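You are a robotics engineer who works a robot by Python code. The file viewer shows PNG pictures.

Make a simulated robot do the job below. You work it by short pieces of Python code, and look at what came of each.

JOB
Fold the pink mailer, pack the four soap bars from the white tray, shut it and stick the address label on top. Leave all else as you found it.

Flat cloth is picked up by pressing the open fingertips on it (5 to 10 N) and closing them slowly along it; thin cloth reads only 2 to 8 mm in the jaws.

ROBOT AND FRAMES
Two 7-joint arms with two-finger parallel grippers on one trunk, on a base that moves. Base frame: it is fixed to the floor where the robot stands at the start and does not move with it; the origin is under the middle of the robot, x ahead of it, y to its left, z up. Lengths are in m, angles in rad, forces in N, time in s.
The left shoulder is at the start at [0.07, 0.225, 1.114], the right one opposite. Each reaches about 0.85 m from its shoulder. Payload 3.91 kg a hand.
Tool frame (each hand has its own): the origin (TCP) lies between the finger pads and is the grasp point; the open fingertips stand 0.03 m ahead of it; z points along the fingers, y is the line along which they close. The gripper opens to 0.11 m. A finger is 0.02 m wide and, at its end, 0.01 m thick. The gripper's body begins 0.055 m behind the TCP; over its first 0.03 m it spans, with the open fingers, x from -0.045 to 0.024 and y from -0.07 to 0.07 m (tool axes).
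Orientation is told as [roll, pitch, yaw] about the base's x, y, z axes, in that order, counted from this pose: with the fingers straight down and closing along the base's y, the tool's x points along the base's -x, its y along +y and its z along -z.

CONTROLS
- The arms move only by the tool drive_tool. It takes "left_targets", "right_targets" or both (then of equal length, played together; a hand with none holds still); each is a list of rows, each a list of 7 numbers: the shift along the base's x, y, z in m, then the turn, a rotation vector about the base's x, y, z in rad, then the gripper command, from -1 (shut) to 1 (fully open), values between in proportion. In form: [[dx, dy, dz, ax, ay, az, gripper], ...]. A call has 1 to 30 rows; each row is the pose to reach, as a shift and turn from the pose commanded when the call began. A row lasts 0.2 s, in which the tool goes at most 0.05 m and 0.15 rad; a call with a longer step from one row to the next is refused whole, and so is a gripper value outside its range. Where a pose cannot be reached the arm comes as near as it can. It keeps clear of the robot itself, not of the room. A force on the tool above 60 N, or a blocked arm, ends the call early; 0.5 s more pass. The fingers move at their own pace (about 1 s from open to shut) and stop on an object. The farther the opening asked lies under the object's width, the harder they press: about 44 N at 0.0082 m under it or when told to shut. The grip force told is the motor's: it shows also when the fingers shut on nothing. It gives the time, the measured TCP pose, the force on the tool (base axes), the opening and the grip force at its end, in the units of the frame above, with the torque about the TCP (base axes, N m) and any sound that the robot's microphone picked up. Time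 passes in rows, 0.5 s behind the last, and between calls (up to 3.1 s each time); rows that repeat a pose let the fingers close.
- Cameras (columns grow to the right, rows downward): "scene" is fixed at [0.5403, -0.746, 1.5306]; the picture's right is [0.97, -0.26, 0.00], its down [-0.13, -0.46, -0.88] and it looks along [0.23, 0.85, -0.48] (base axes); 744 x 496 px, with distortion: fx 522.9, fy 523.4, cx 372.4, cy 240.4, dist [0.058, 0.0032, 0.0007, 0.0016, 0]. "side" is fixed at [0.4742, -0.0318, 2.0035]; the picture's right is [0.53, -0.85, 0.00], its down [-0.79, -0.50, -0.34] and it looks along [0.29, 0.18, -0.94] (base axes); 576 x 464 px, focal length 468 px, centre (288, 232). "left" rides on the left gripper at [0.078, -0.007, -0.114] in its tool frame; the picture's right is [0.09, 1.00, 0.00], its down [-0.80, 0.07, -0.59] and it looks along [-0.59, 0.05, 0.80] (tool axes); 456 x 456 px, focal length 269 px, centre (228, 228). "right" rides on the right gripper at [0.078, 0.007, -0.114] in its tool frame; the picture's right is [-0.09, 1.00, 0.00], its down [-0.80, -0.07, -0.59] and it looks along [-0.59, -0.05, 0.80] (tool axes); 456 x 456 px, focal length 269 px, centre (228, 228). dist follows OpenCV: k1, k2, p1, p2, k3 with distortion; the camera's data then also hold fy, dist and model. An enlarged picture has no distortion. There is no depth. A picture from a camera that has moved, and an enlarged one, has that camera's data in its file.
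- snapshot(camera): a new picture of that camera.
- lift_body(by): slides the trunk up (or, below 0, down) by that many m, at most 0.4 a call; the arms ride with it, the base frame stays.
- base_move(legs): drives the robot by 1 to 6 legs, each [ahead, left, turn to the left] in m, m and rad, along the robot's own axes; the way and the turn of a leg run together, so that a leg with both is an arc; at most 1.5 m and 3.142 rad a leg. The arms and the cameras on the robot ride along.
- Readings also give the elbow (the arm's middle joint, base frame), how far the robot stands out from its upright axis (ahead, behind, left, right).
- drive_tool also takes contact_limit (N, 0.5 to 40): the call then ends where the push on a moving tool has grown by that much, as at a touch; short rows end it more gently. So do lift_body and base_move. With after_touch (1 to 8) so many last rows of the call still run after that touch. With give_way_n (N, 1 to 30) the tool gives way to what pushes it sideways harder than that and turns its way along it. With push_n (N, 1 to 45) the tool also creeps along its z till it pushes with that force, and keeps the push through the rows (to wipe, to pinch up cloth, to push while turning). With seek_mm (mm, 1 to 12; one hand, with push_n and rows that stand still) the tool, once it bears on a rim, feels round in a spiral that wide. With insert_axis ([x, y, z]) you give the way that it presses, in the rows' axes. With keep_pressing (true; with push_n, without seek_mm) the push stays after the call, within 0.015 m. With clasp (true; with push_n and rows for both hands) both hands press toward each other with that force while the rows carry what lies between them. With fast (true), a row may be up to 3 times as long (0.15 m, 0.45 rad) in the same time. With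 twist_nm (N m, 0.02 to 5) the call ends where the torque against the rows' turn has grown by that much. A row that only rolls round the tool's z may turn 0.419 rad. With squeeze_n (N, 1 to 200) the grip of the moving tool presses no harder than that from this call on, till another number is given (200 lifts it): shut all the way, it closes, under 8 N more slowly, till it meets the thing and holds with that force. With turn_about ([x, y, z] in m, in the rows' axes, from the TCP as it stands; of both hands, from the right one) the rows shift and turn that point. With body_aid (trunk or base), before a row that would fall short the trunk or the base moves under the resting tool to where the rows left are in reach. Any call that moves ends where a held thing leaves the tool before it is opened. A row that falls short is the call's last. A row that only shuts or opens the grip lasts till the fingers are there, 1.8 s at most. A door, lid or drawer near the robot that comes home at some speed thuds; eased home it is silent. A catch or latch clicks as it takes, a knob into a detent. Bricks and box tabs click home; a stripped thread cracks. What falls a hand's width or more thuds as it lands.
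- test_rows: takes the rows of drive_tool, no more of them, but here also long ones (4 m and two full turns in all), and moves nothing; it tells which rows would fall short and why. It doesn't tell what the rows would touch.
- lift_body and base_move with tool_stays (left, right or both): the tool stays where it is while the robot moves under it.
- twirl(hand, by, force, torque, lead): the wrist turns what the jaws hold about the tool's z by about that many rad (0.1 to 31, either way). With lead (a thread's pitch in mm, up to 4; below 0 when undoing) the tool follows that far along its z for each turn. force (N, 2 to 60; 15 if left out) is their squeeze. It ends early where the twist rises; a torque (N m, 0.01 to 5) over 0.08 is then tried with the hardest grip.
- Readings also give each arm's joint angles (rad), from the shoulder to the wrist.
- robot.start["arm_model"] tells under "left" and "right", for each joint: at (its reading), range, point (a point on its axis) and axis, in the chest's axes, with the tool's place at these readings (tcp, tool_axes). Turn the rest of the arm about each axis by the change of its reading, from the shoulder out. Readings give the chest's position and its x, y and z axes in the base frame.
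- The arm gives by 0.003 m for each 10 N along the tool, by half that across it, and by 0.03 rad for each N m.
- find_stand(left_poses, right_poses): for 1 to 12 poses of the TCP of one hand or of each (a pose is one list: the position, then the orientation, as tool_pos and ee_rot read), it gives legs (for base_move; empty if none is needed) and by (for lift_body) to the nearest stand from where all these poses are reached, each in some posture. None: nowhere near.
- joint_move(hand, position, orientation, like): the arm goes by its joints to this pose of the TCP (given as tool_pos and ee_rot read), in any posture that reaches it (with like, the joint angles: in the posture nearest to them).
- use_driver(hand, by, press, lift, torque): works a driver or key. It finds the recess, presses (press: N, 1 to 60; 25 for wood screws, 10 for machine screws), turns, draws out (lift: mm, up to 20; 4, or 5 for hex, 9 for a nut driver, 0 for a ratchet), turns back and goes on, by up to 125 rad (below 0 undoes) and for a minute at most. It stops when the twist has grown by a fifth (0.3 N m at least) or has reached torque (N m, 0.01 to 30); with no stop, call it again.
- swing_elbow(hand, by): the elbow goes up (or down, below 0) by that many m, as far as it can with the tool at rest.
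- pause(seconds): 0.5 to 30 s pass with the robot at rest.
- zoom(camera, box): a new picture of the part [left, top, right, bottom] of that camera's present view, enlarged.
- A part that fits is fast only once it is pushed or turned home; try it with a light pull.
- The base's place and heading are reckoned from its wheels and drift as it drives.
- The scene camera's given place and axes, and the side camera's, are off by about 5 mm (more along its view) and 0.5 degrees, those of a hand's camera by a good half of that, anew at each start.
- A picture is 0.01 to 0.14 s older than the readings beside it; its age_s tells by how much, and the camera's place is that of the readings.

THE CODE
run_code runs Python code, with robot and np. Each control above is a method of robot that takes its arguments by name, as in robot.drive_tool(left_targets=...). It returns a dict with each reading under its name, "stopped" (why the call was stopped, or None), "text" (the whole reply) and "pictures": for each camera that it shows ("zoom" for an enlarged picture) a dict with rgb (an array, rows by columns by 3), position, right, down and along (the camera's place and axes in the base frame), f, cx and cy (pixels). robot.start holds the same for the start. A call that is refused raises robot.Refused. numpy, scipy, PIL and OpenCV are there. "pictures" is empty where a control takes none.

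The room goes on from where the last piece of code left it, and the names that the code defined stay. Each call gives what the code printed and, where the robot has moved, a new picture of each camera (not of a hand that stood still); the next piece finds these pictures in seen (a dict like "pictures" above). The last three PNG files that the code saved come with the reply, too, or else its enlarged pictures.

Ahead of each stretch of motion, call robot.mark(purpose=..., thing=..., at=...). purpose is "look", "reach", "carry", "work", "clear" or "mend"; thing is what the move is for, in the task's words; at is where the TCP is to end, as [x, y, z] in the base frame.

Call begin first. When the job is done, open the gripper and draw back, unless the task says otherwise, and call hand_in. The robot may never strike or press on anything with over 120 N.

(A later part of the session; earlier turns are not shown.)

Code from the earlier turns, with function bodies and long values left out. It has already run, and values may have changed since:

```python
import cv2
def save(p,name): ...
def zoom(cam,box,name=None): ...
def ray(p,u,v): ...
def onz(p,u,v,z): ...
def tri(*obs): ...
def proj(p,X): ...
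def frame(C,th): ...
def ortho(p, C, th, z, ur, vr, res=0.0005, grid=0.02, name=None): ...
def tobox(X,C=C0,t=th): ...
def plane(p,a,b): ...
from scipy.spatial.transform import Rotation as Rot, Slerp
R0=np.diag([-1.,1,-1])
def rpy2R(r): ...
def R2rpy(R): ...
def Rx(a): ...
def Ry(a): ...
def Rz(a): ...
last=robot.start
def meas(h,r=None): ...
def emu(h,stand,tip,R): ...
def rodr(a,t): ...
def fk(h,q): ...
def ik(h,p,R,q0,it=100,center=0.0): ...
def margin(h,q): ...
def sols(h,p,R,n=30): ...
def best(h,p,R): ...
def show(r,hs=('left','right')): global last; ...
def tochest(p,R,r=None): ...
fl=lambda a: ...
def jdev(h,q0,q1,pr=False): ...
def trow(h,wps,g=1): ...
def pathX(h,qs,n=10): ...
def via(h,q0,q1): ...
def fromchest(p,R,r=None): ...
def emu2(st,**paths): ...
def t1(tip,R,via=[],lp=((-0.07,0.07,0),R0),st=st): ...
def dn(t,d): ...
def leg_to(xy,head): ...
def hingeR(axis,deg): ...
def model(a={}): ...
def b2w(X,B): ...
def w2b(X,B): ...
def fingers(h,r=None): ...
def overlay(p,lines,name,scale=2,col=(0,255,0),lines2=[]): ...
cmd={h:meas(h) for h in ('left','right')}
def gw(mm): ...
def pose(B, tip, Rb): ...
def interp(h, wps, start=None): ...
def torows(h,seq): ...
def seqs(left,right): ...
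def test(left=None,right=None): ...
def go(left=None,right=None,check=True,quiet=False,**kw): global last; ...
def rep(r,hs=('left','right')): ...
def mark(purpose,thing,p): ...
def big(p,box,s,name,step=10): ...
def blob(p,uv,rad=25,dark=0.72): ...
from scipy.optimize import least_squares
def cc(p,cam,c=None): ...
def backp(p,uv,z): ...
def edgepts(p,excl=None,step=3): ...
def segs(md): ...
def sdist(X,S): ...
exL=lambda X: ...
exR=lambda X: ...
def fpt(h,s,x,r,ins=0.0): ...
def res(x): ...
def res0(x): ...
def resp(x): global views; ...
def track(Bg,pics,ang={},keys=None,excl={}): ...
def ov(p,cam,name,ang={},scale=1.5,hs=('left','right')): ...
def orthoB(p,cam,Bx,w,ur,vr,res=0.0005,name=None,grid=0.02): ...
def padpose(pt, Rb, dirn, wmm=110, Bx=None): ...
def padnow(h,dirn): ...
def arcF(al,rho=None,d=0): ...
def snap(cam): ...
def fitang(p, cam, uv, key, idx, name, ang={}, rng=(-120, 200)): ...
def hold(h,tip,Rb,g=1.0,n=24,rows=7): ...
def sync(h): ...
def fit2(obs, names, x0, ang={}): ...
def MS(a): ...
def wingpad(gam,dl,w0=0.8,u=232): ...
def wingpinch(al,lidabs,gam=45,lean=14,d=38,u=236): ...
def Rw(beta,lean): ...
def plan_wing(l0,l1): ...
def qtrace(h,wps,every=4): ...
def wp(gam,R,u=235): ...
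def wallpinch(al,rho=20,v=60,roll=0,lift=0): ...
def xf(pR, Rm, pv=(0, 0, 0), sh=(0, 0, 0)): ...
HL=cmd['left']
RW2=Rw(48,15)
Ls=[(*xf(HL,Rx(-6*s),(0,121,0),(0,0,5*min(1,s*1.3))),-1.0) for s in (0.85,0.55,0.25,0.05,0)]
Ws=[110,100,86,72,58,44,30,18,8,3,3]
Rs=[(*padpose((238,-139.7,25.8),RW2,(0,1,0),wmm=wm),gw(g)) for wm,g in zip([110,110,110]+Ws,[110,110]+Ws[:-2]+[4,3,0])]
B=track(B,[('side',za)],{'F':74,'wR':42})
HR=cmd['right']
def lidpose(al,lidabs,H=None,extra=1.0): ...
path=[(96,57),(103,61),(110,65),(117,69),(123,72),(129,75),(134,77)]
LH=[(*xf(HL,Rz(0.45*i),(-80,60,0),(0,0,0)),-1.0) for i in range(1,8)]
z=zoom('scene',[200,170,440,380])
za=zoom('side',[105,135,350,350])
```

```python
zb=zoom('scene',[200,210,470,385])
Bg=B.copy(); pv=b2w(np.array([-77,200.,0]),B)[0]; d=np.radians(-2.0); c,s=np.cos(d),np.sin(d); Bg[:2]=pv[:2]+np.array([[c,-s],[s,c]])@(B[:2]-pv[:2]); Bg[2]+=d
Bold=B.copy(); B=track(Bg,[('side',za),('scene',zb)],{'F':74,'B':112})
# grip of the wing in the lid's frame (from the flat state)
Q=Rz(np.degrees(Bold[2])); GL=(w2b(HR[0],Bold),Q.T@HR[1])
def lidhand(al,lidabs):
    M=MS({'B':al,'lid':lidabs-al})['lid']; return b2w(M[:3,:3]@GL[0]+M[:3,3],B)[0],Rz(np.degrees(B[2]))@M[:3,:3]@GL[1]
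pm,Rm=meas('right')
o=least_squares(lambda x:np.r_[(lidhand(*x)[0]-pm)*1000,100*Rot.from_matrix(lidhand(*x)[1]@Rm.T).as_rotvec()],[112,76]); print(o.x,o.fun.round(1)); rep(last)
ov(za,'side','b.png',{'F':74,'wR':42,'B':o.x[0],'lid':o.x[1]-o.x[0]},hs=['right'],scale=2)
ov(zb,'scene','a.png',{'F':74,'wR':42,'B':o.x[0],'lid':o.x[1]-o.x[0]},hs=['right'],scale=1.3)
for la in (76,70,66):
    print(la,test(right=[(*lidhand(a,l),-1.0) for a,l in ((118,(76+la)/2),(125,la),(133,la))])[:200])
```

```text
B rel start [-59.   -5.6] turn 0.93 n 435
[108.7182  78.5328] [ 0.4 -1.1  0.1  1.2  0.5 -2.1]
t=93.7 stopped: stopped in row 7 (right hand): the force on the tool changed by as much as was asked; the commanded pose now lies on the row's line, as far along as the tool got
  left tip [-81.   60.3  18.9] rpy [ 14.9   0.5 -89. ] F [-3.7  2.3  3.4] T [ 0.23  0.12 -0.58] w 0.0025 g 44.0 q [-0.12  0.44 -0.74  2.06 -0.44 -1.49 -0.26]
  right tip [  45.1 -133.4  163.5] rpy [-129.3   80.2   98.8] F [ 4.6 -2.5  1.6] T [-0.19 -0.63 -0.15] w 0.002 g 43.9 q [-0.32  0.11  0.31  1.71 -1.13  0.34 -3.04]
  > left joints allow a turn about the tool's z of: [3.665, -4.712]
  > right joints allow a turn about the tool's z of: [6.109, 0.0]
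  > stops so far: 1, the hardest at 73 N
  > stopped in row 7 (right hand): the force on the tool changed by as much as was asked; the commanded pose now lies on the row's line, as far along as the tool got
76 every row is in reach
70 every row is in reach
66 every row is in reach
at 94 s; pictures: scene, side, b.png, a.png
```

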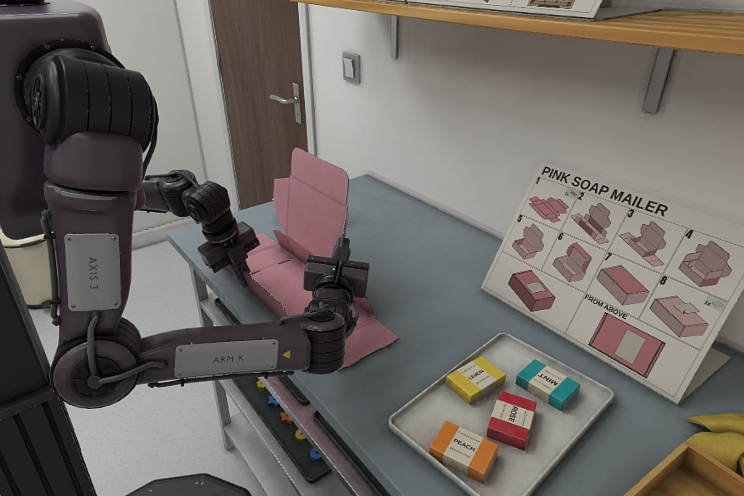

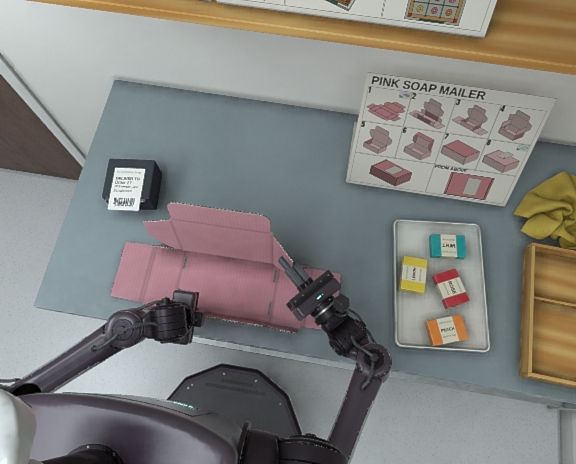

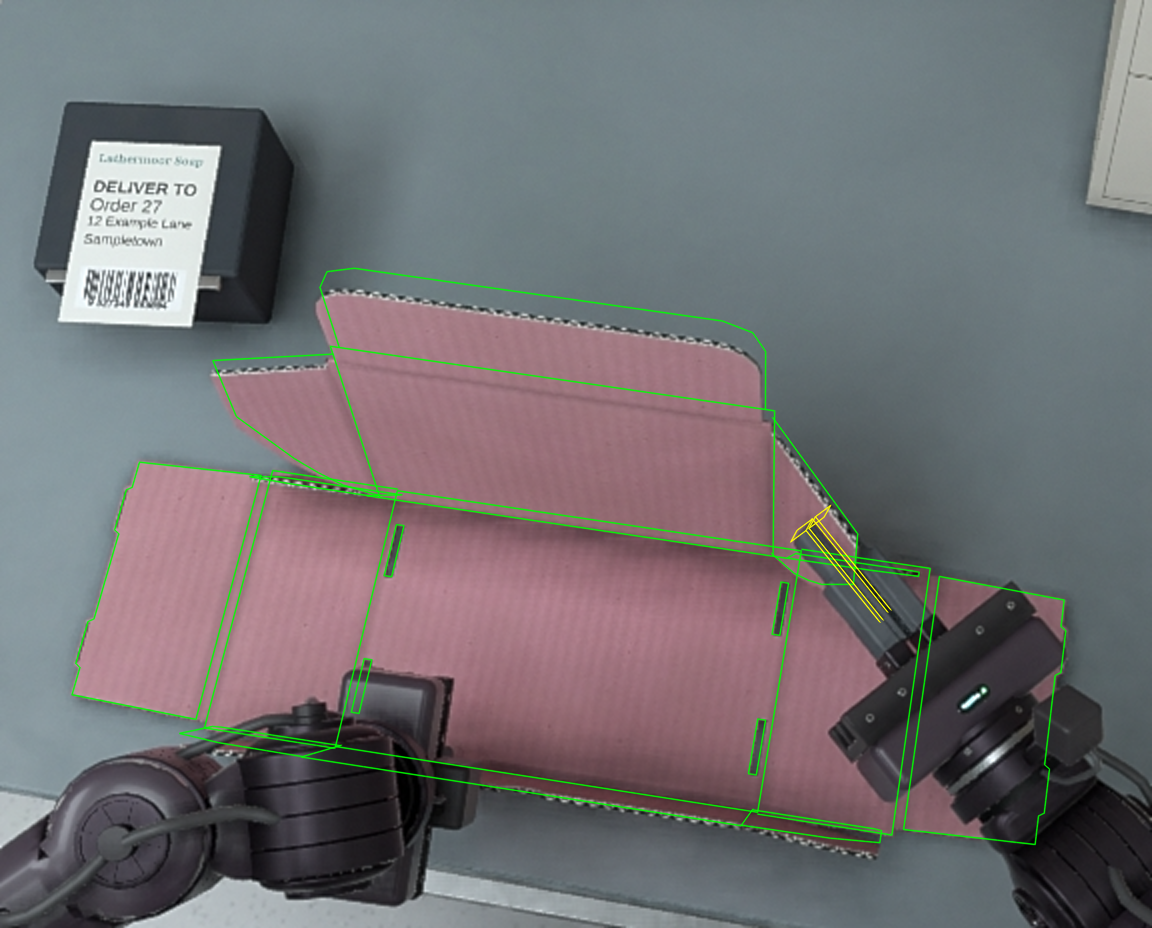

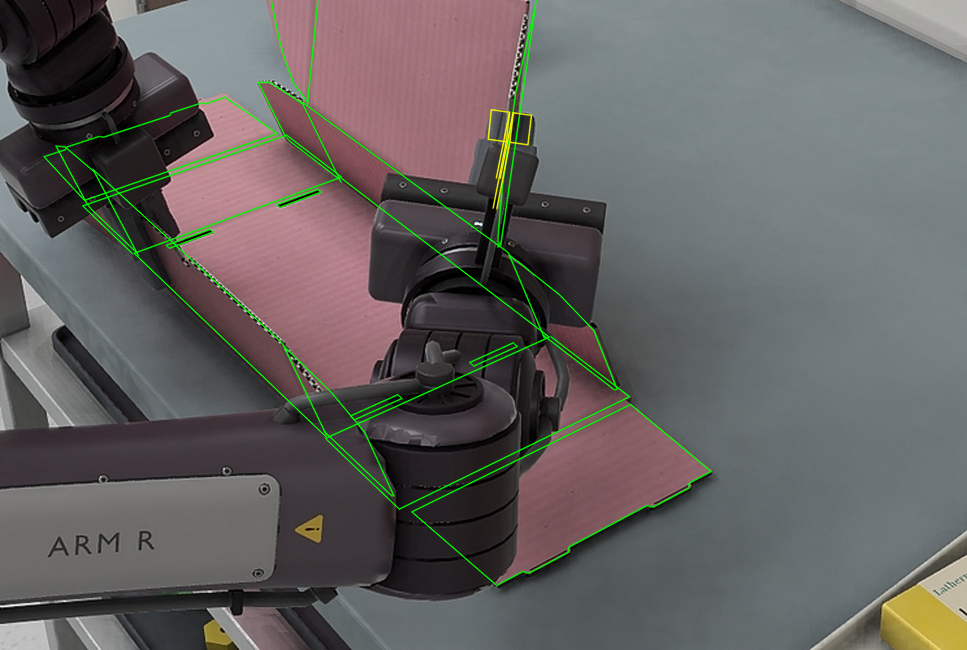

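```python
sync('right'); sync('left')
pm,Rm=meas('right'); pc=w2b(pm+0.016*Rm[:,2],B); print(pc)
def pinmove(d,ex_=0):
    rel=pc-[77,0,1.5]; rel2=Ry(-d)@rel; rel2[[0,2]]*=1+ex_/np.hypot(rel[0],rel[2])
    return cmd0[0]+Rz(np.degrees(B[2]))@(rel2-rel)/1000,cmd0[1]
cmd0=cmd['right']
w=[(*pinmove(d,e),-1.0) for d,e in ((0,0),(2,0.5),(5,1),(8,1.5),(11,2),(14,2),(17,2.5),(20,3),(23,3),(25,3))]
r=go(right=w,squeeze_n=18,contact_limit=9)
za=zoom('side',[105,135,350,350]); zb=zoom('scene',[200,170,470,385])
B=track(B,[('side',za),('scene',zb)],{'F':74,'B':130}); ov(zb,'scene','a.png',{'F':74,'wR':42,'B':130,'lid':-28},hs=['right'],scale=1.3)
```

```text
[  35.7472 -143.6868  162.0331]
t=97.2 stopped: None
  left tip [-82.1  60.2  18.5] rpy [ 14.9   0.2 -89.5] F [-5.1  3.2  4.2] T [ 0.01  0.23 -0.89] w 0.0025 g 43.9 q [-0.12  0.44 -0.73  2.06 -0.45 -1.48 -0.27]
  right tip [ -19.2 -134.   133.2] rpy [-130.3   80.    97.6] F [ 6.3 -2.5  1.5] T [ 0.01 -0.72 -0.27] w 0.009 g 21.3 q [-0.56  0.3   0.14  1.78 -0.86  0.58 -3.04]
  > right joints allow a turn about the tool's z of: [6.109, -0.698]
  > stops so far: 1, the hardest at 73 N
B rel start [-60.2  -6.5] turn 0.35 n 456
at 97 s; pictures: scene, right, side, a.png
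```

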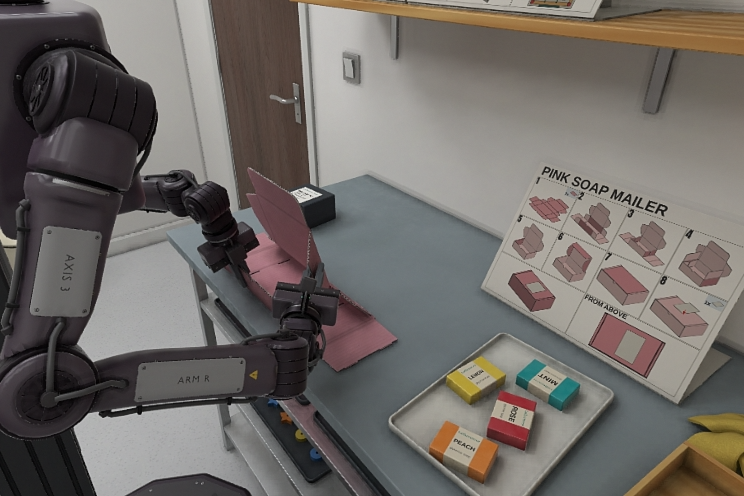

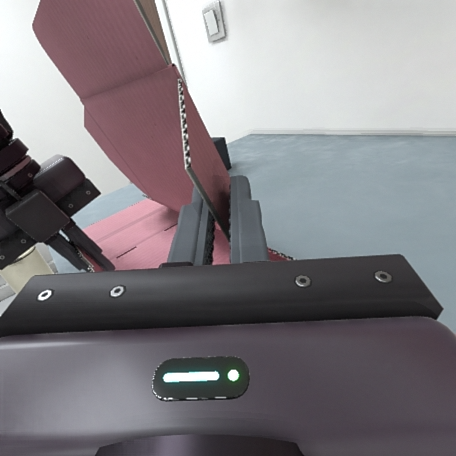

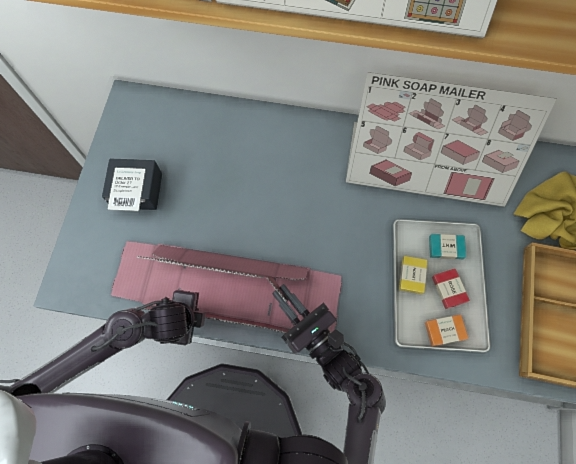

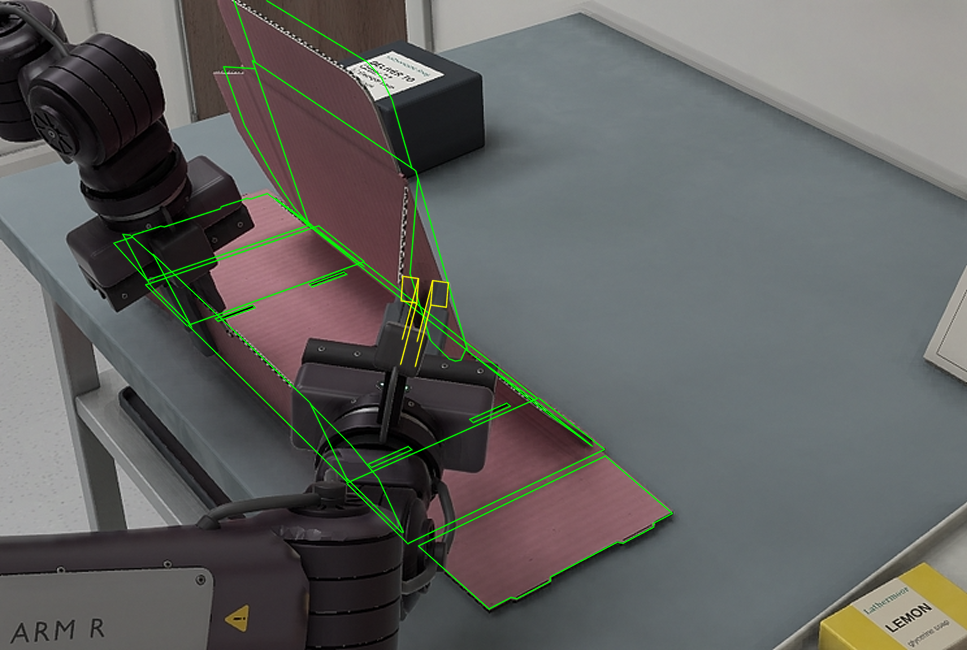

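```python
w=[(*pinmove(d,e),-1.0) for d,e in ((21,3),(14,2),(7,1))]+[(*lidhand(a,l),-1.0) for a,l in ((106,79),(98,74),(90,68),(82,62),(75,57),(69,53),(65,50))]
pe,Re=lidhand(65,50)
w+=[(pe,Re,gw(12)),(pe-0.004*Re[:,2],Re,gw(26)),(pe-0.02*Re[:,2],Re,gw(34)),(pe-0.045*Re[:,2],Re,gw(34)),(pe-0.068*Re[:,2],Re,gw(34))]
mark('clear',"lid's right wing",w[-1][0])
r=go(right=w,squeeze_n=200)
za=zoom('side',[105,135,350,350]); zb=zoom('scene',[200,170,470,385])
B=track(B,[('side',za),('scene',zb)],{'F':74,'B':57}); A={'F':74,'wR':12,'B':57,'lid':-13}
ov(zb,'scene','a.png',A,hs=['right'],scale=1.3); ov(za,'side','b.png',A,hs=['right'],scale=2)
```

```text
t=101.8 stopped: None
  left tip [-77.5  60.6  17.5] rpy [ 15.1   0.4 -87.3] F [ 0.3 -1.3  1.5] T [ 0.16 -0.03 -0.03] w 0.0022 g 44.1 q [-0.11  0.44 -0.75  2.06 -0.43 -1.49 -0.25]
  right tip [  99.  -182.6  166.2] rpy [-64.6  56.8 159.9] F [0.2 0.5 0.6] T [ 0.01  0.02 -0.04] w 0.0341 g 0.1 q [-0.23  0.49  0.18  1.82 -0.92  0.13 -2.24]
  > right joints allow a turn about the tool's z of: [5.411, -1.222]
  > stops so far: 1, the hardest at 73 N
B rel start [-54.3  -3. ] turn 2.82 n 394
at 102 s; pictures: scene, right, side, a.png, b.png
```

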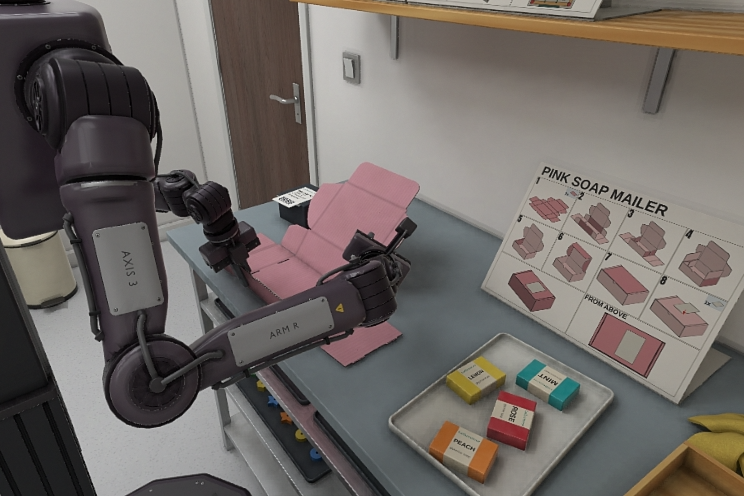

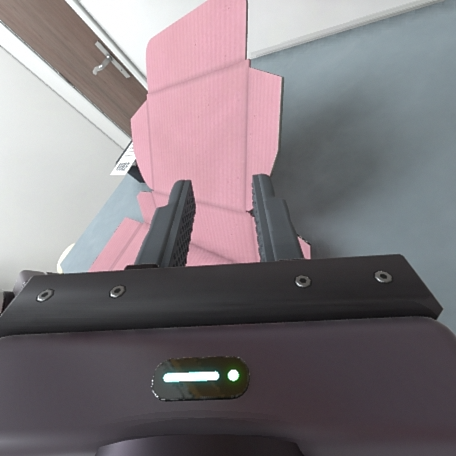

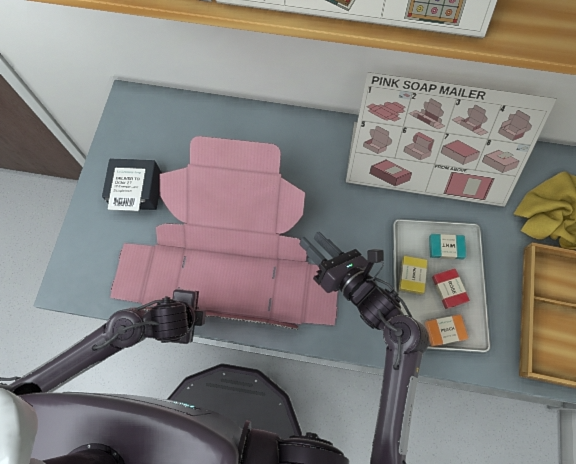

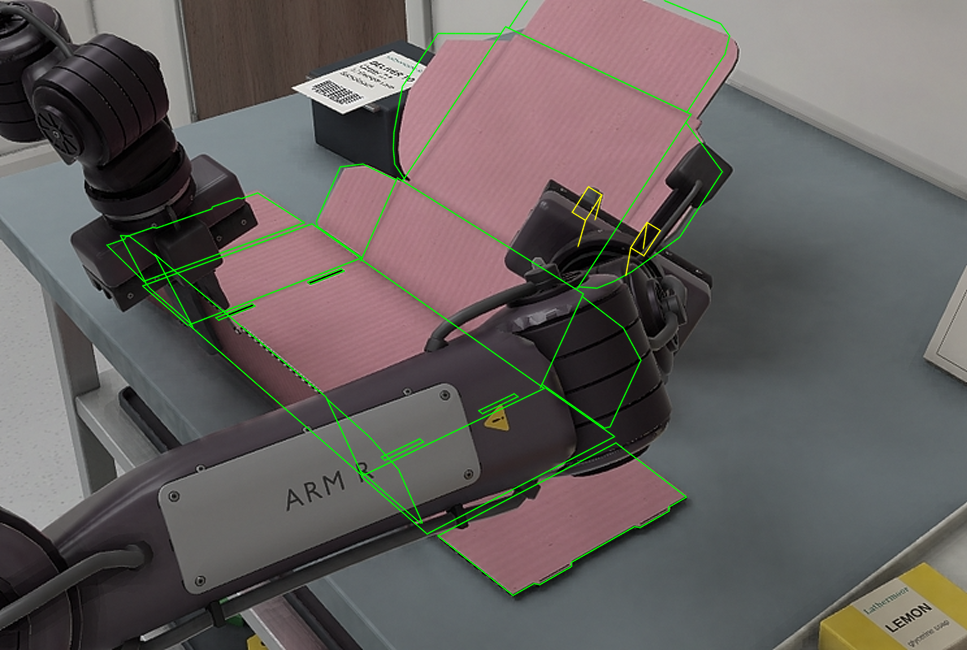

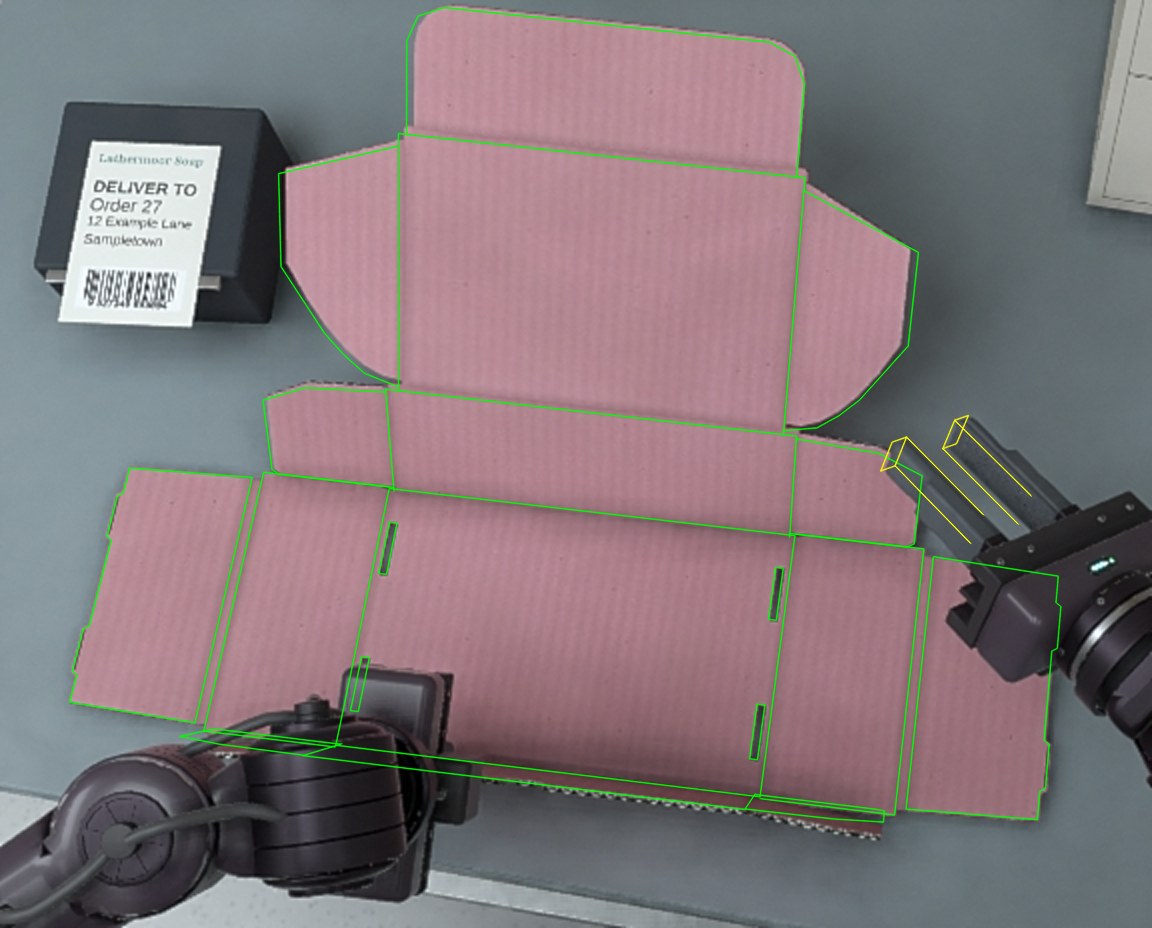

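```python
from matplotlib.path import Path as MPath
```

```text
Traceback (most recent call last):
  File "code54", line 2, in <module>
    from matplotlib.path import Path as MPath
ModuleNotFoundError: No module named 'matplotlib'
at 102 s; pictures: none, as the robot has not moved
```

```python
FLAT=model(); PTS={}
for k,L_ in FLAT.items():
    if k.startswith('slot'): continue
    poly=L_[:,:2].astype(np.float32); lo,hi=poly.min(0),poly.max(0)
    G=np.array([(a,b) for a in np.arange(lo[0],hi[0],6) for b in np.arange(lo[1],hi[1],6) if cv2.pointPolygonTest(poly,(float(a),float(b)),False)>=0])
    E=np.vstack([np.linspace(a,b,max(2,int(np.linalg.norm(a-b)/3))) for a,b in zip(poly,np.roll(poly,-1,0))])
    G=np.vstack([G,E]); PTS[k]=np.c_[G,np.full(len(G),1.5),np.ones(len(G))]
def handparts(w):
    P={}
    for s,n in ((1,'+'),(-1,'-')):
        P['tip'+n]=((0,s*(w/2+5),19),(10,5,11)); P['fing'+n]=((0,s*(w/2+7.5),-16),(10,7.5,24)); P['mount'+n]=((0,s*(w/2+8.5),-52),(11,8.5,12))
    P['body']=((-10.5,0,-78),(34.5,57,23)); P['flange']=((0,0,-125),(42,42,25)); P['wrist']=((0,0,-192),(55,55,45)); P['cam']=((84,0,-122),(22,19,22))
    return P
def clearance(pR,g,ang,skip=(),extra={}):
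    p=w2b(pR[0],B); R=Rz(-np.degrees(B[2]))@pR[1]; Ms=MS(ang); out=[]
    clouds={k:(X@Ms.get(k,np.eye(4)).T)[:,:3] for k,X in PTS.items() if k not in skip}; clouds.update(extra)
    for n,(c,hs) in handparts((g+1)*55).items():
        c=np.array(c);hs=np.array(hs); out.append(((p+R@c)[2]-np.abs(R[2])@hs,n,'table'))
        for k,X in clouds.items():
            q=np.abs((X-p)@R-c)-hs; d=np.linalg.norm(np.maximum(q,0),axis=1)+np.minimum(q.max(1),0); out.append((d.min()-1.5,n,k))
    return sorted(out)
def cshow(tag,pR,g,ang,n=3,**kw): print(tag,[(round(float(d)),a,b) for d,a,b in clearance(pR,g,ang,**kw)[:n]])
def earpose(wall,side,al,th,Rb,h,rho,gap=0.0):
    t=1 if wall=='B' else -1; s=1 if side=='L' else -1
    M=MS({wall:al,'e'+wall+side:th})['e'+wall+side]; c=(M@[t*(77+h),s*(118+rho),0,1])[:3]; N=-M[:3,2]
    off=10*abs(N@Rb[:,0])+10*abs(N@Rb[:,1])-1.5
    return pose(B,c+N*(off+gap),Rb)
A={'F':90,'wR':17,'B':55,'lid':-15}
RE=Rx(36)@Rz(90)@R0
earB=[(0,55,46,52,16),(12,58,44,54,3),(30,61,40,56,0),(50,62,34,58,0),(70,60,30,58,0),(90,56,26,58,0),(110,53,25,58,0),(130,51,25,58,0),(145,50,25,58,0),(158,49,25,58,0)]
for th_,al,h,rho,gap in earB:
    pr=earpose('B','R',al,th_,RE,h,rho,gap); cshow((th_,w2b(pr[0]+0.03*pr[1][:,2],B).round()),pr,-1,dict(A,B=al,eBR=th_))
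earF=[(-7,90,40,56,14),(15,90,38,57,0),(40,90,36,58,0),(65,90,35,58,0),(90,90,35,58,0),(115,90,35,58,0),(138,90,35,58,0),(155,90,35,58,0)]
RE2=Rx(25)@Rz(90)@R0
for th_,al,h,rho,gap in earF:
    pr=earpose('F','R',al,th_,RE2,h,rho,gap); cshow((th_,w2b(pr[0]+0.03*pr[1][:,2],B).round()),pr,-1,dict(A,eBR=80,eFR=th_))
```

```text
(0, array([ 126., -170.,   23.])) [(-3, 'fing+', 'eBR'), (5, 'tip+', 'eBR'), (8, 'body', 'wR')]
(12, array([ 104., -174.,   36.])) [(-6, 'fing+', 'eBR'), (-3, 'tip+', 'eBR'), (4, 'tip-', 'eBR')]
(30, array([  83., -174.,   44.])) [(-3, 'fing+', 'eBR'), (-1, 'tip+', 'eBR'), (5, 'fing-', 'eBR')]
(50, array([  61., -166.,   48.])) [(0, 'tip+', 'eBR'), (4, 'fing+', 'eBR'), (4, 'tip-', 'eBR')]
(70, array([  48., -149.,   53.])) [(0, 'tip+', 'eBR'), (3, 'tip-', 'eBR'), (9, 'fing+', 'eBR')]
(90, array([  43., -126.,   55.])) [(-1, 'tip+', 'eBR'), (-1, 'tip-', 'eBR'), (11, 'fing+', 'eBR')]
(110, array([  46., -107.,   56.])) [(0, 'tip-', 'eBR'), (2, 'tip+', 'eBR'), (13, 'fing-', 'eBR')]
(130, array([ 54., -87.,  52.])) [(0, 'tip-', 'eBR'), (4, 'tip+', 'eBR'), (13, 'fing-', 'eBR')]
(145, array([ 63., -75.,  46.])) [(0, 'tip-', 'eBR'), (5, 'tip+', 'eBR'), (12, 'fing-', 'eBR')]
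(158, array([ 72., -67.,  39.])) [(0, 'tip-', 'eBR'), (6, 'tip+', 'eBR'), (11, 'fing-', 'eBR')]
(-7, array([-109., -171.,   41.])) [(6, 'fing-', 'eFR'), (11, 'tip-', 'eFR'), (21, 'fing+', 'eFR')]
(15, array([ -74., -176.,   39.])) [(-2, 'fing-', 'eFR'), (0, 'tip-', 'eFR'), (8, 'tip+', 'eFR')]
(40, array([ -50., -171.,   37.])) [(1, 'tip-', 'eFR'), (1, 'fing-', 'eFR'), (7, 'tip+', 'eFR')]
(65, array([ -30., -154.,   36.])) [(1, 'tip-', 'eFR'), (3, 'tip+', 'eFR'), (5, 'fing-', 'eFR')]
(90, array([ -19., -127.,   36.])) [(0, 'tip+', 'eFR'), (0, 'tip-', 'eFR'), (8, 'fing-', 'eFR')]
(115, array([ -19., -105.,   36.])) [(1, 'tip+', 'eFR'), (3, 'tip-', 'eFR'), (5, 'fing+', 'eFR')]
(138, array([-28., -84.,  36.])) [(1, 'tip+', 'eFR'), (2, 'fing+', 'eFR'), (7, 'tip-', 'eFR')]
(155, array([-41., -71.,  36.])) [(-1, 'fing+', 'eFR'), (-1, 'tip+', 'eFR'), (8, 'tip-', 'eFR')]
at 102 s; pictures: none, as the robot has not moved
```

```python
mark('reach','right back ear of the mailer',earpose('B','R',55,0,RE,46,52,24)[0])
r=robot.lift_body(by=0.078,tool_stays='both'); last=r; rep(r); cmd['left']=meas('left'); cmd['right']=meas('right')
HL=cmd['left']; HLu=xf(HL,Ry(15),(-77,0,1.5),(0,0,0.3))
earB[0]=(0,55,46,54,25); earB[1]=(12,58,44,55,6); earB[2]=(30,61,40,57,2)
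app=[(*pose(B,(122,-232,105),Rx(40)@Ry(-18)@Rz(125)@R0),gw(10)),(*pose(B,(134,-215,55),RE),-1.0,0.03)]
sw=[(*earpose('B','R',al,th_,RE,h,rho,gap),-1.0,0.022) for th_,al,h,rho,gap in earB]
back=[sw[-1]]+[(*earpose('B','R',al,th_,RE,25,58,3),-1.0,0.03) for th_,al in ((135,51),(105,54),(78,55))]
Lw=[(*xf(HL,Ry(15*s),(-77,0,1.5),(0,0,0.3)),-1.0) for s in (0.1,0.3,0.5,0.7,0.9,1)]
print(test(right=app+sw+back,left=Lw))
for p_,R_,g_ in interp('right',app+sw[:1]): cshow('',(p_,R_),g_,dict(A),n=2)
```

```text
t=103.7 stopped: None
  left tip [-80.6  60.7  17.3] rpy [ 15.2   0.5 -89.8] F [-1.1  0.3  3.7] T [ 0.29 -0.04 -0.01] w 0.0022 g 43.6 q [ 0.07  0.53 -1.01  1.83 -0.3  -1.27 -0.14]
  right tip [  84.8 -190.3  165.8] rpy [-64.6  57.  157.4] F [-0.2  0.2  0.7] T [-0.01 -0.    0.05] w 0.0341 g 0.2 q [-0.19  0.46  0.07  1.57 -0.87  0.23 -2.44]
  > stops so far: 1, the hardest at 73 N
every row is in reach
 [(72, 'tip+', 'wR'), (90, 'tip-', 'wR')]
 [(71, 'tip+', 'wR'), (82, 'tip-', 'wR')]
 [(69, 'tip+', 'wR'), (75, 'tip-', 'wR')]
 [(68, 'tip+', 'wR'), (69, 'tip-', 'wR')]
 [(64, 'tip-', 'wR'), (67, 'tip+', 'wR')]
 [(60, 'tip-', 'wR'), (67, 'tip+', 'wR')]
 [(56, 'tip-', 'wR'), (68, 'tip+', 'wR')]
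 [(54, 'tip-', 'wR'), (68, 'tip+', 'eBR')]
 [(54, 'tip-', 'wR'), (66, 'tip+', 'eBR')]
 [(53, 'tip-', 'wR'), (65, 'tip+', 'eBR')]
 [(53, 'tip-', 'wR'), (64, 'tip+', 'eBR')]
 [(54, 'tip-', 'wR'), (63, 'tip+', 'eBR')]
 [(52, 'tip-', 'wR'), (54, 'tip+', 'eBR')]
 [(45, 'tip+', 'eBR'), (51, 'tip-', 'eBR')]
 [(37, 'tip+', 'eBR'), (42, 'tip-', 'eBR')]
 [(29, 'tip+', 'eBR'), (35, 'tip-', 'eBR')]
 [(23, 'tip+', 'eBR'), (30, 'tip-', 'eBR')]
 [(13, 'tip+', 'eBR'), (22, 'tip-', 'eBR')]
 [(8, 'fing+', 'eBR'), (11, 'tip+', 'eBR')]
 [(5, 'fing+', 'eBR'), (12, 'body', 'wR')]
at 104 s; pictures: scene, side
```

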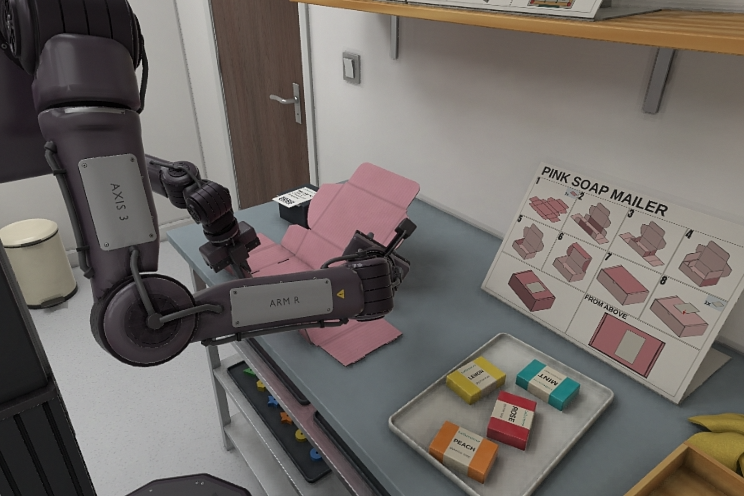

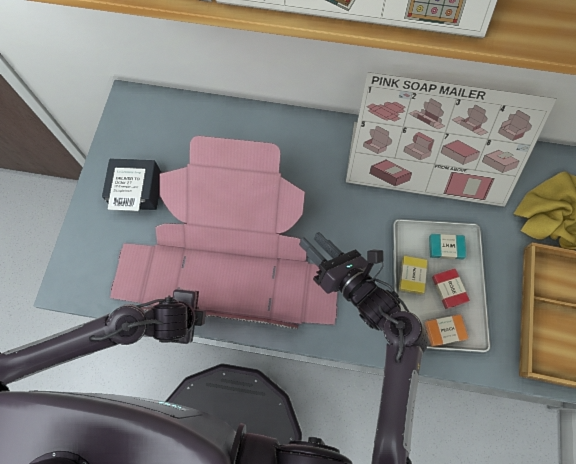

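```python
r=go(right=app+sw[:1],left=Lw,quiet=True)
mark('work','right back ear of the mailer',sw[-1][0])
r=go(right=sw[1:]+sw[-1:])
za=zoom('side',[105,135,350,350]); ov(za,'side','a.png',dict(A,B=49,eBR=158),hs=['right'],scale=2)
r=go(right=back[1:]+[(*pose(B,(30,-175,58),RE),-1.0,0.025)])
za=zoom('side',[105,135,350,350]); B=track(B,[('side',za)],A); ov(za,'side','b.png',dict(A,eBR=80),hs=['right'],scale=2)
```

```text
t=112.7 stopped: None
  left tip [-76.8  61.1  17.9] rpy [  0.2   0.5 -89.4] F [-1.1  0.1  1.4] T [ 0.43 -0.03  0.08] w 0.0022 g 44.0 q [-0.14  0.13 -0.45  1.7  -0.71 -1.49 -0.34]
  right tip [ 70.6 -68.6  39.8] rpy [  0.1 -35.9  89.8] F [-0.6  0.2  1.4] T [0.02 0.   0.02] w 0.0 g 32.4 q [ 0.48  0.31 -0.5   1.01 -1.26 -0.42 -0.1 ]
  > right joints allow a turn about the tool's z of: [3.665, -4.189]
  > stops so far: 1, the hardest at 73 N
t=114.5 stopped: None
  left tip [-77.1  60.4  18. ] rpy [  0.2   0.3 -89.4] F [-0.7  0.3  0.6] T [ 0.16 -0.04  0.03] w 0.0022 g 44.3 q [-0.14  0.13 -0.44  1.7  -0.72 -1.49 -0.35]
  right tip [  29.8 -175.5   59.1] rpy [  0.  -35.9  89.8] F [ 0.2  0.2 -0.3] T [-0.01  0.    0.01] w 0.0 g 32.9 q [ 0.4   0.65 -0.56  1.25 -1.3  -0.16 -0.01]
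  > right joints allow a turn about the tool's z of: [3.142, -3.316]
  > stops so far: 1, the hardest at 73 N
B rel start [-55.   -2.5] turn 3.51 n 229
at 114 s; pictures: scene, right, left, side, a.png, b.png
```

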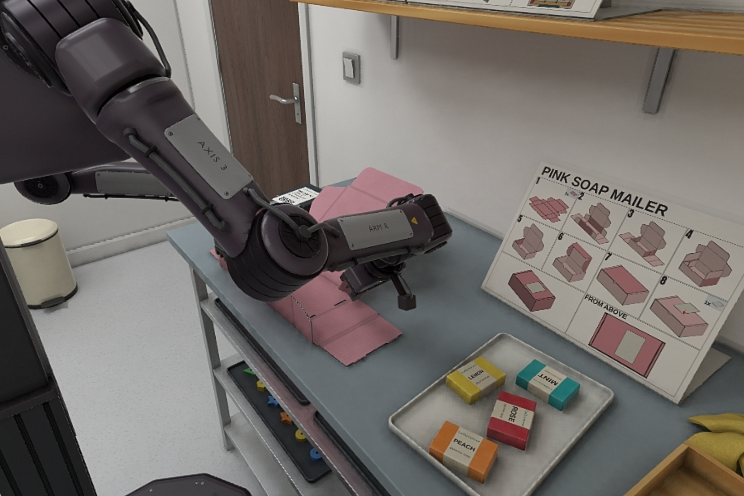

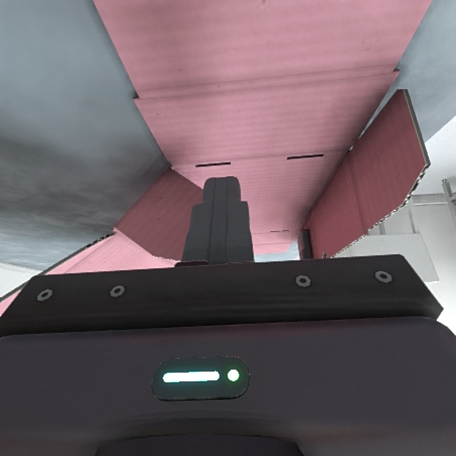

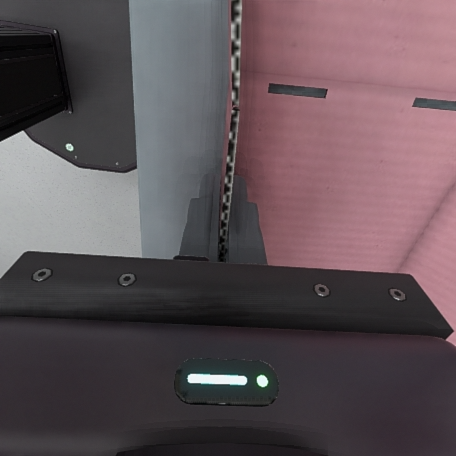

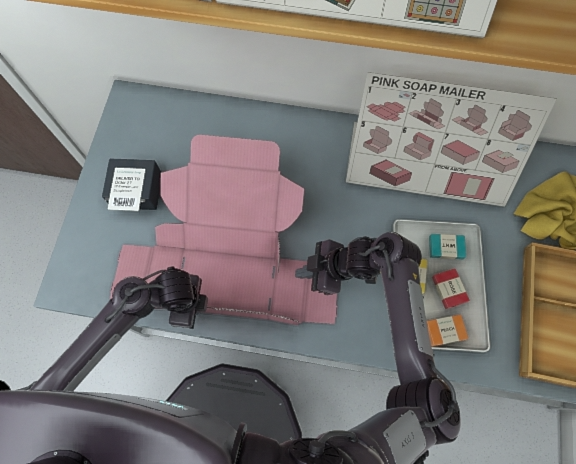

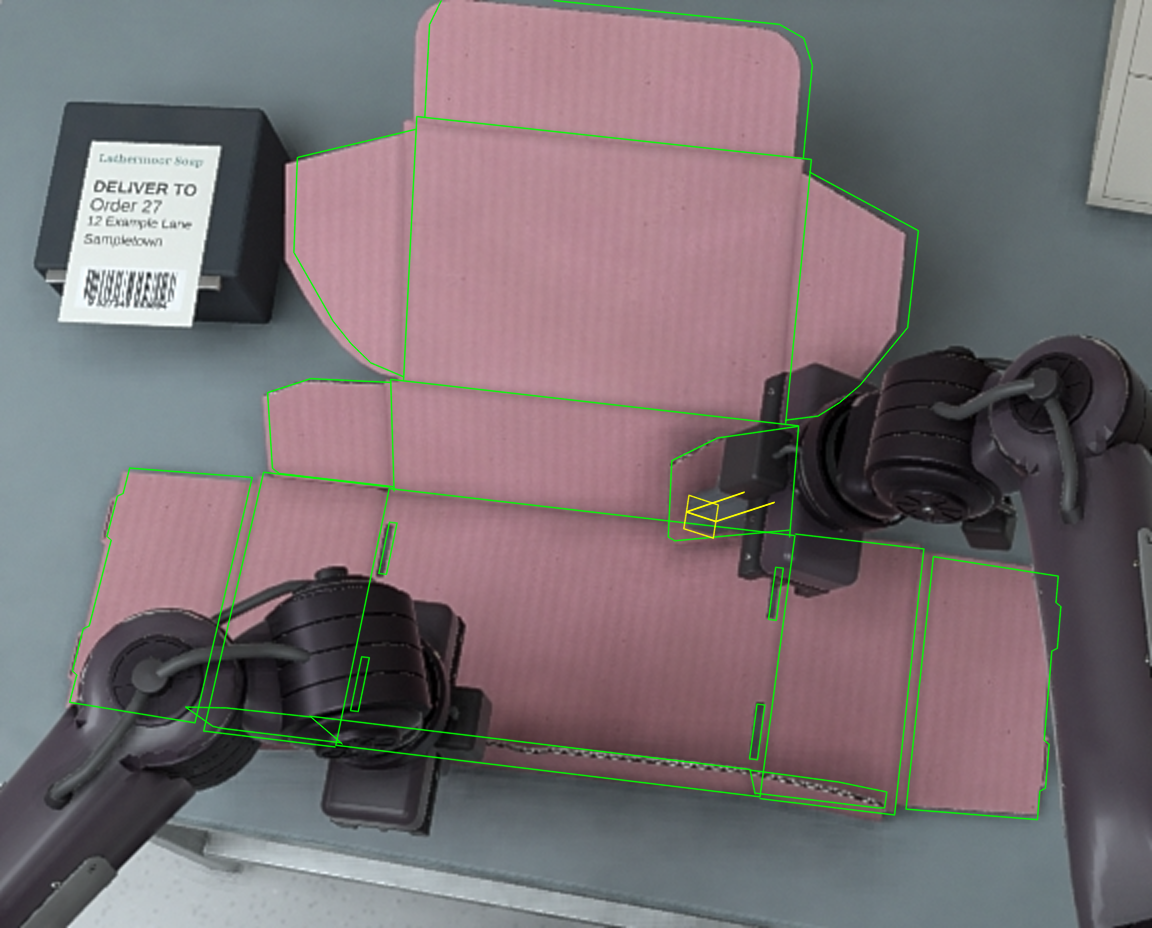

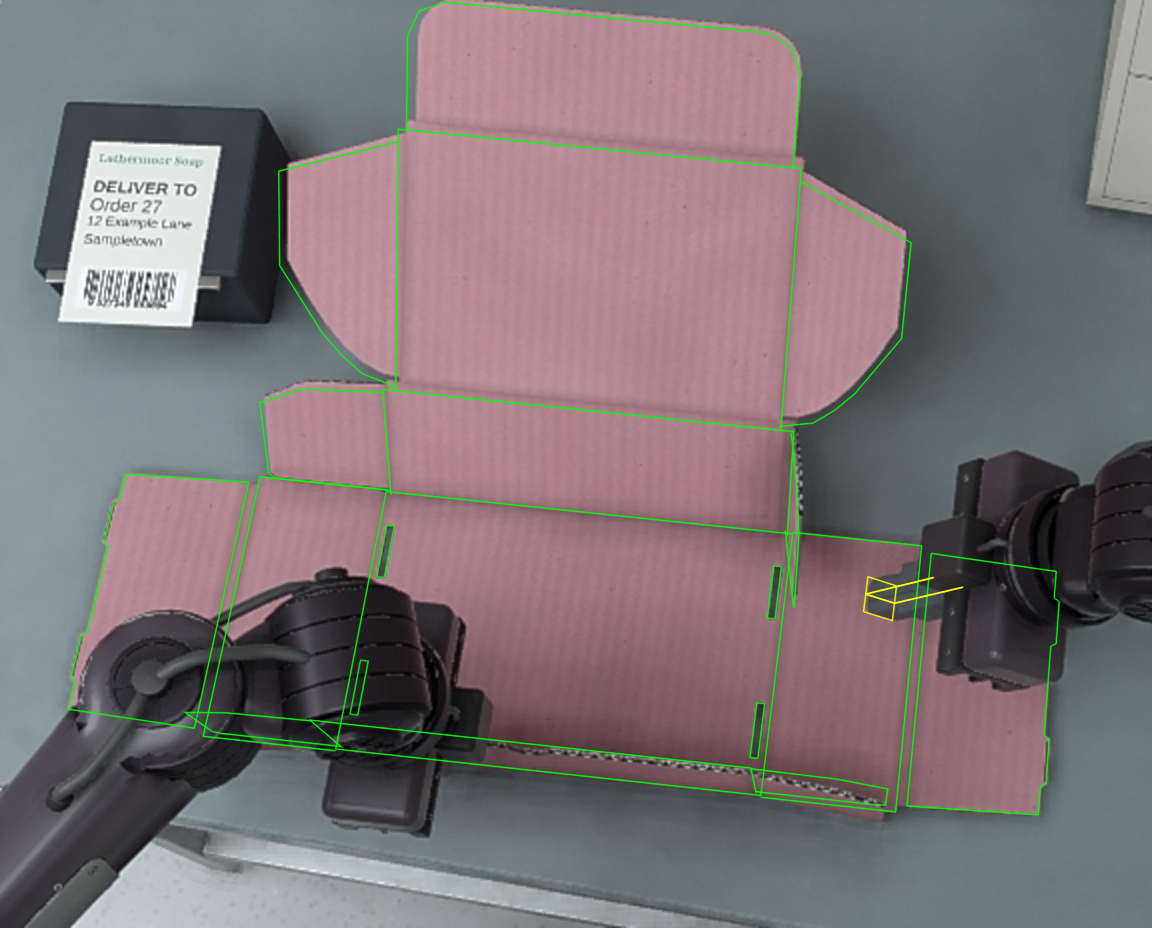

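```python
A.update(B=52,eBR=77)
earF=[(-7,90,40,56,17),(15,90,38,57,1),(40,90,36,58,0),(65,90,35,58,0),(90,90,35,58,0),(115,90,35,58,0),(138,90,35,58,0),(152,90,35,58,0),(160,90,35,58,0)]
app=[(*pose(B,(-30,-218,54),Rx(30)@Rz(90)@R0),-1.0),(*pose(B,(-100,-216,47),RE2),-1.0)]
sw=[(*earpose('F','R',al,th_,RE2,h,rho,gap),-1.0,0.026) for th_,al,h,rho,gap in earF]
back=[(*earpose('F','R',90,th_,RE2,37,58,3),-1.0,0.03) for th_ in (135,105,75)]+[(*pose(B,(-15,-160,50),RE2),-1.0,0.03)]
print(test(right=app+sw+back))
print(min(clearance((p_,R_),g_,dict(A,eFR=-7))[0] for p_,R_,g_ in interp('right',app+sw[:1])))
mark('reach','right front ear of the mailer',sw[0][0]); r=go(right=app+sw[:1],quiet=True)
mark('work','right front ear of the mailer',sw[-1][0]); r=go(right=sw[1:]+sw[-1:]+back)
za=zoom('side',[105,135,350,350]); B=track(B,[('side',za)],A); A['eFR']=80; ov(za,'side','b.png',A,hs=['right'],scale=2)
ov(snap('right'),'right','a.png',A,hs=['right'],scale=2)
```

```text
every row is in reach
(np.float64(8.426400396001156), 'tip-', 'eFR')
t=121.1 stopped: None
  left tip [-75.6  60.9  18. ] rpy [  0.1   0.3 -90.1] F [-0.5 -0.2  0.1] T [ 0.17 -0.08  0.03] w 0.0022 g 44.0 q [-0.14  0.13 -0.44  1.7  -0.71 -1.49 -0.35]
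  right tip [ -14.8 -159.8   51.5] rpy [ -0.1 -25.4  90. ] F [-0.2 -1.6  0.8] T [0.02 0.01 0.05] w 0.0 g 32.1 q [ 0.29  0.67 -0.6   1.52 -1.26 -0.4   0.15]
  > right joints allow a turn about the tool's z of: [2.967, -3.491]
  > stops so far: 1, the hardest at 73 N
B rel start [-54.8  -2.1] turn 3.49 n 217
at 121 s; pictures: scene, right, side, b.png, a.png
```

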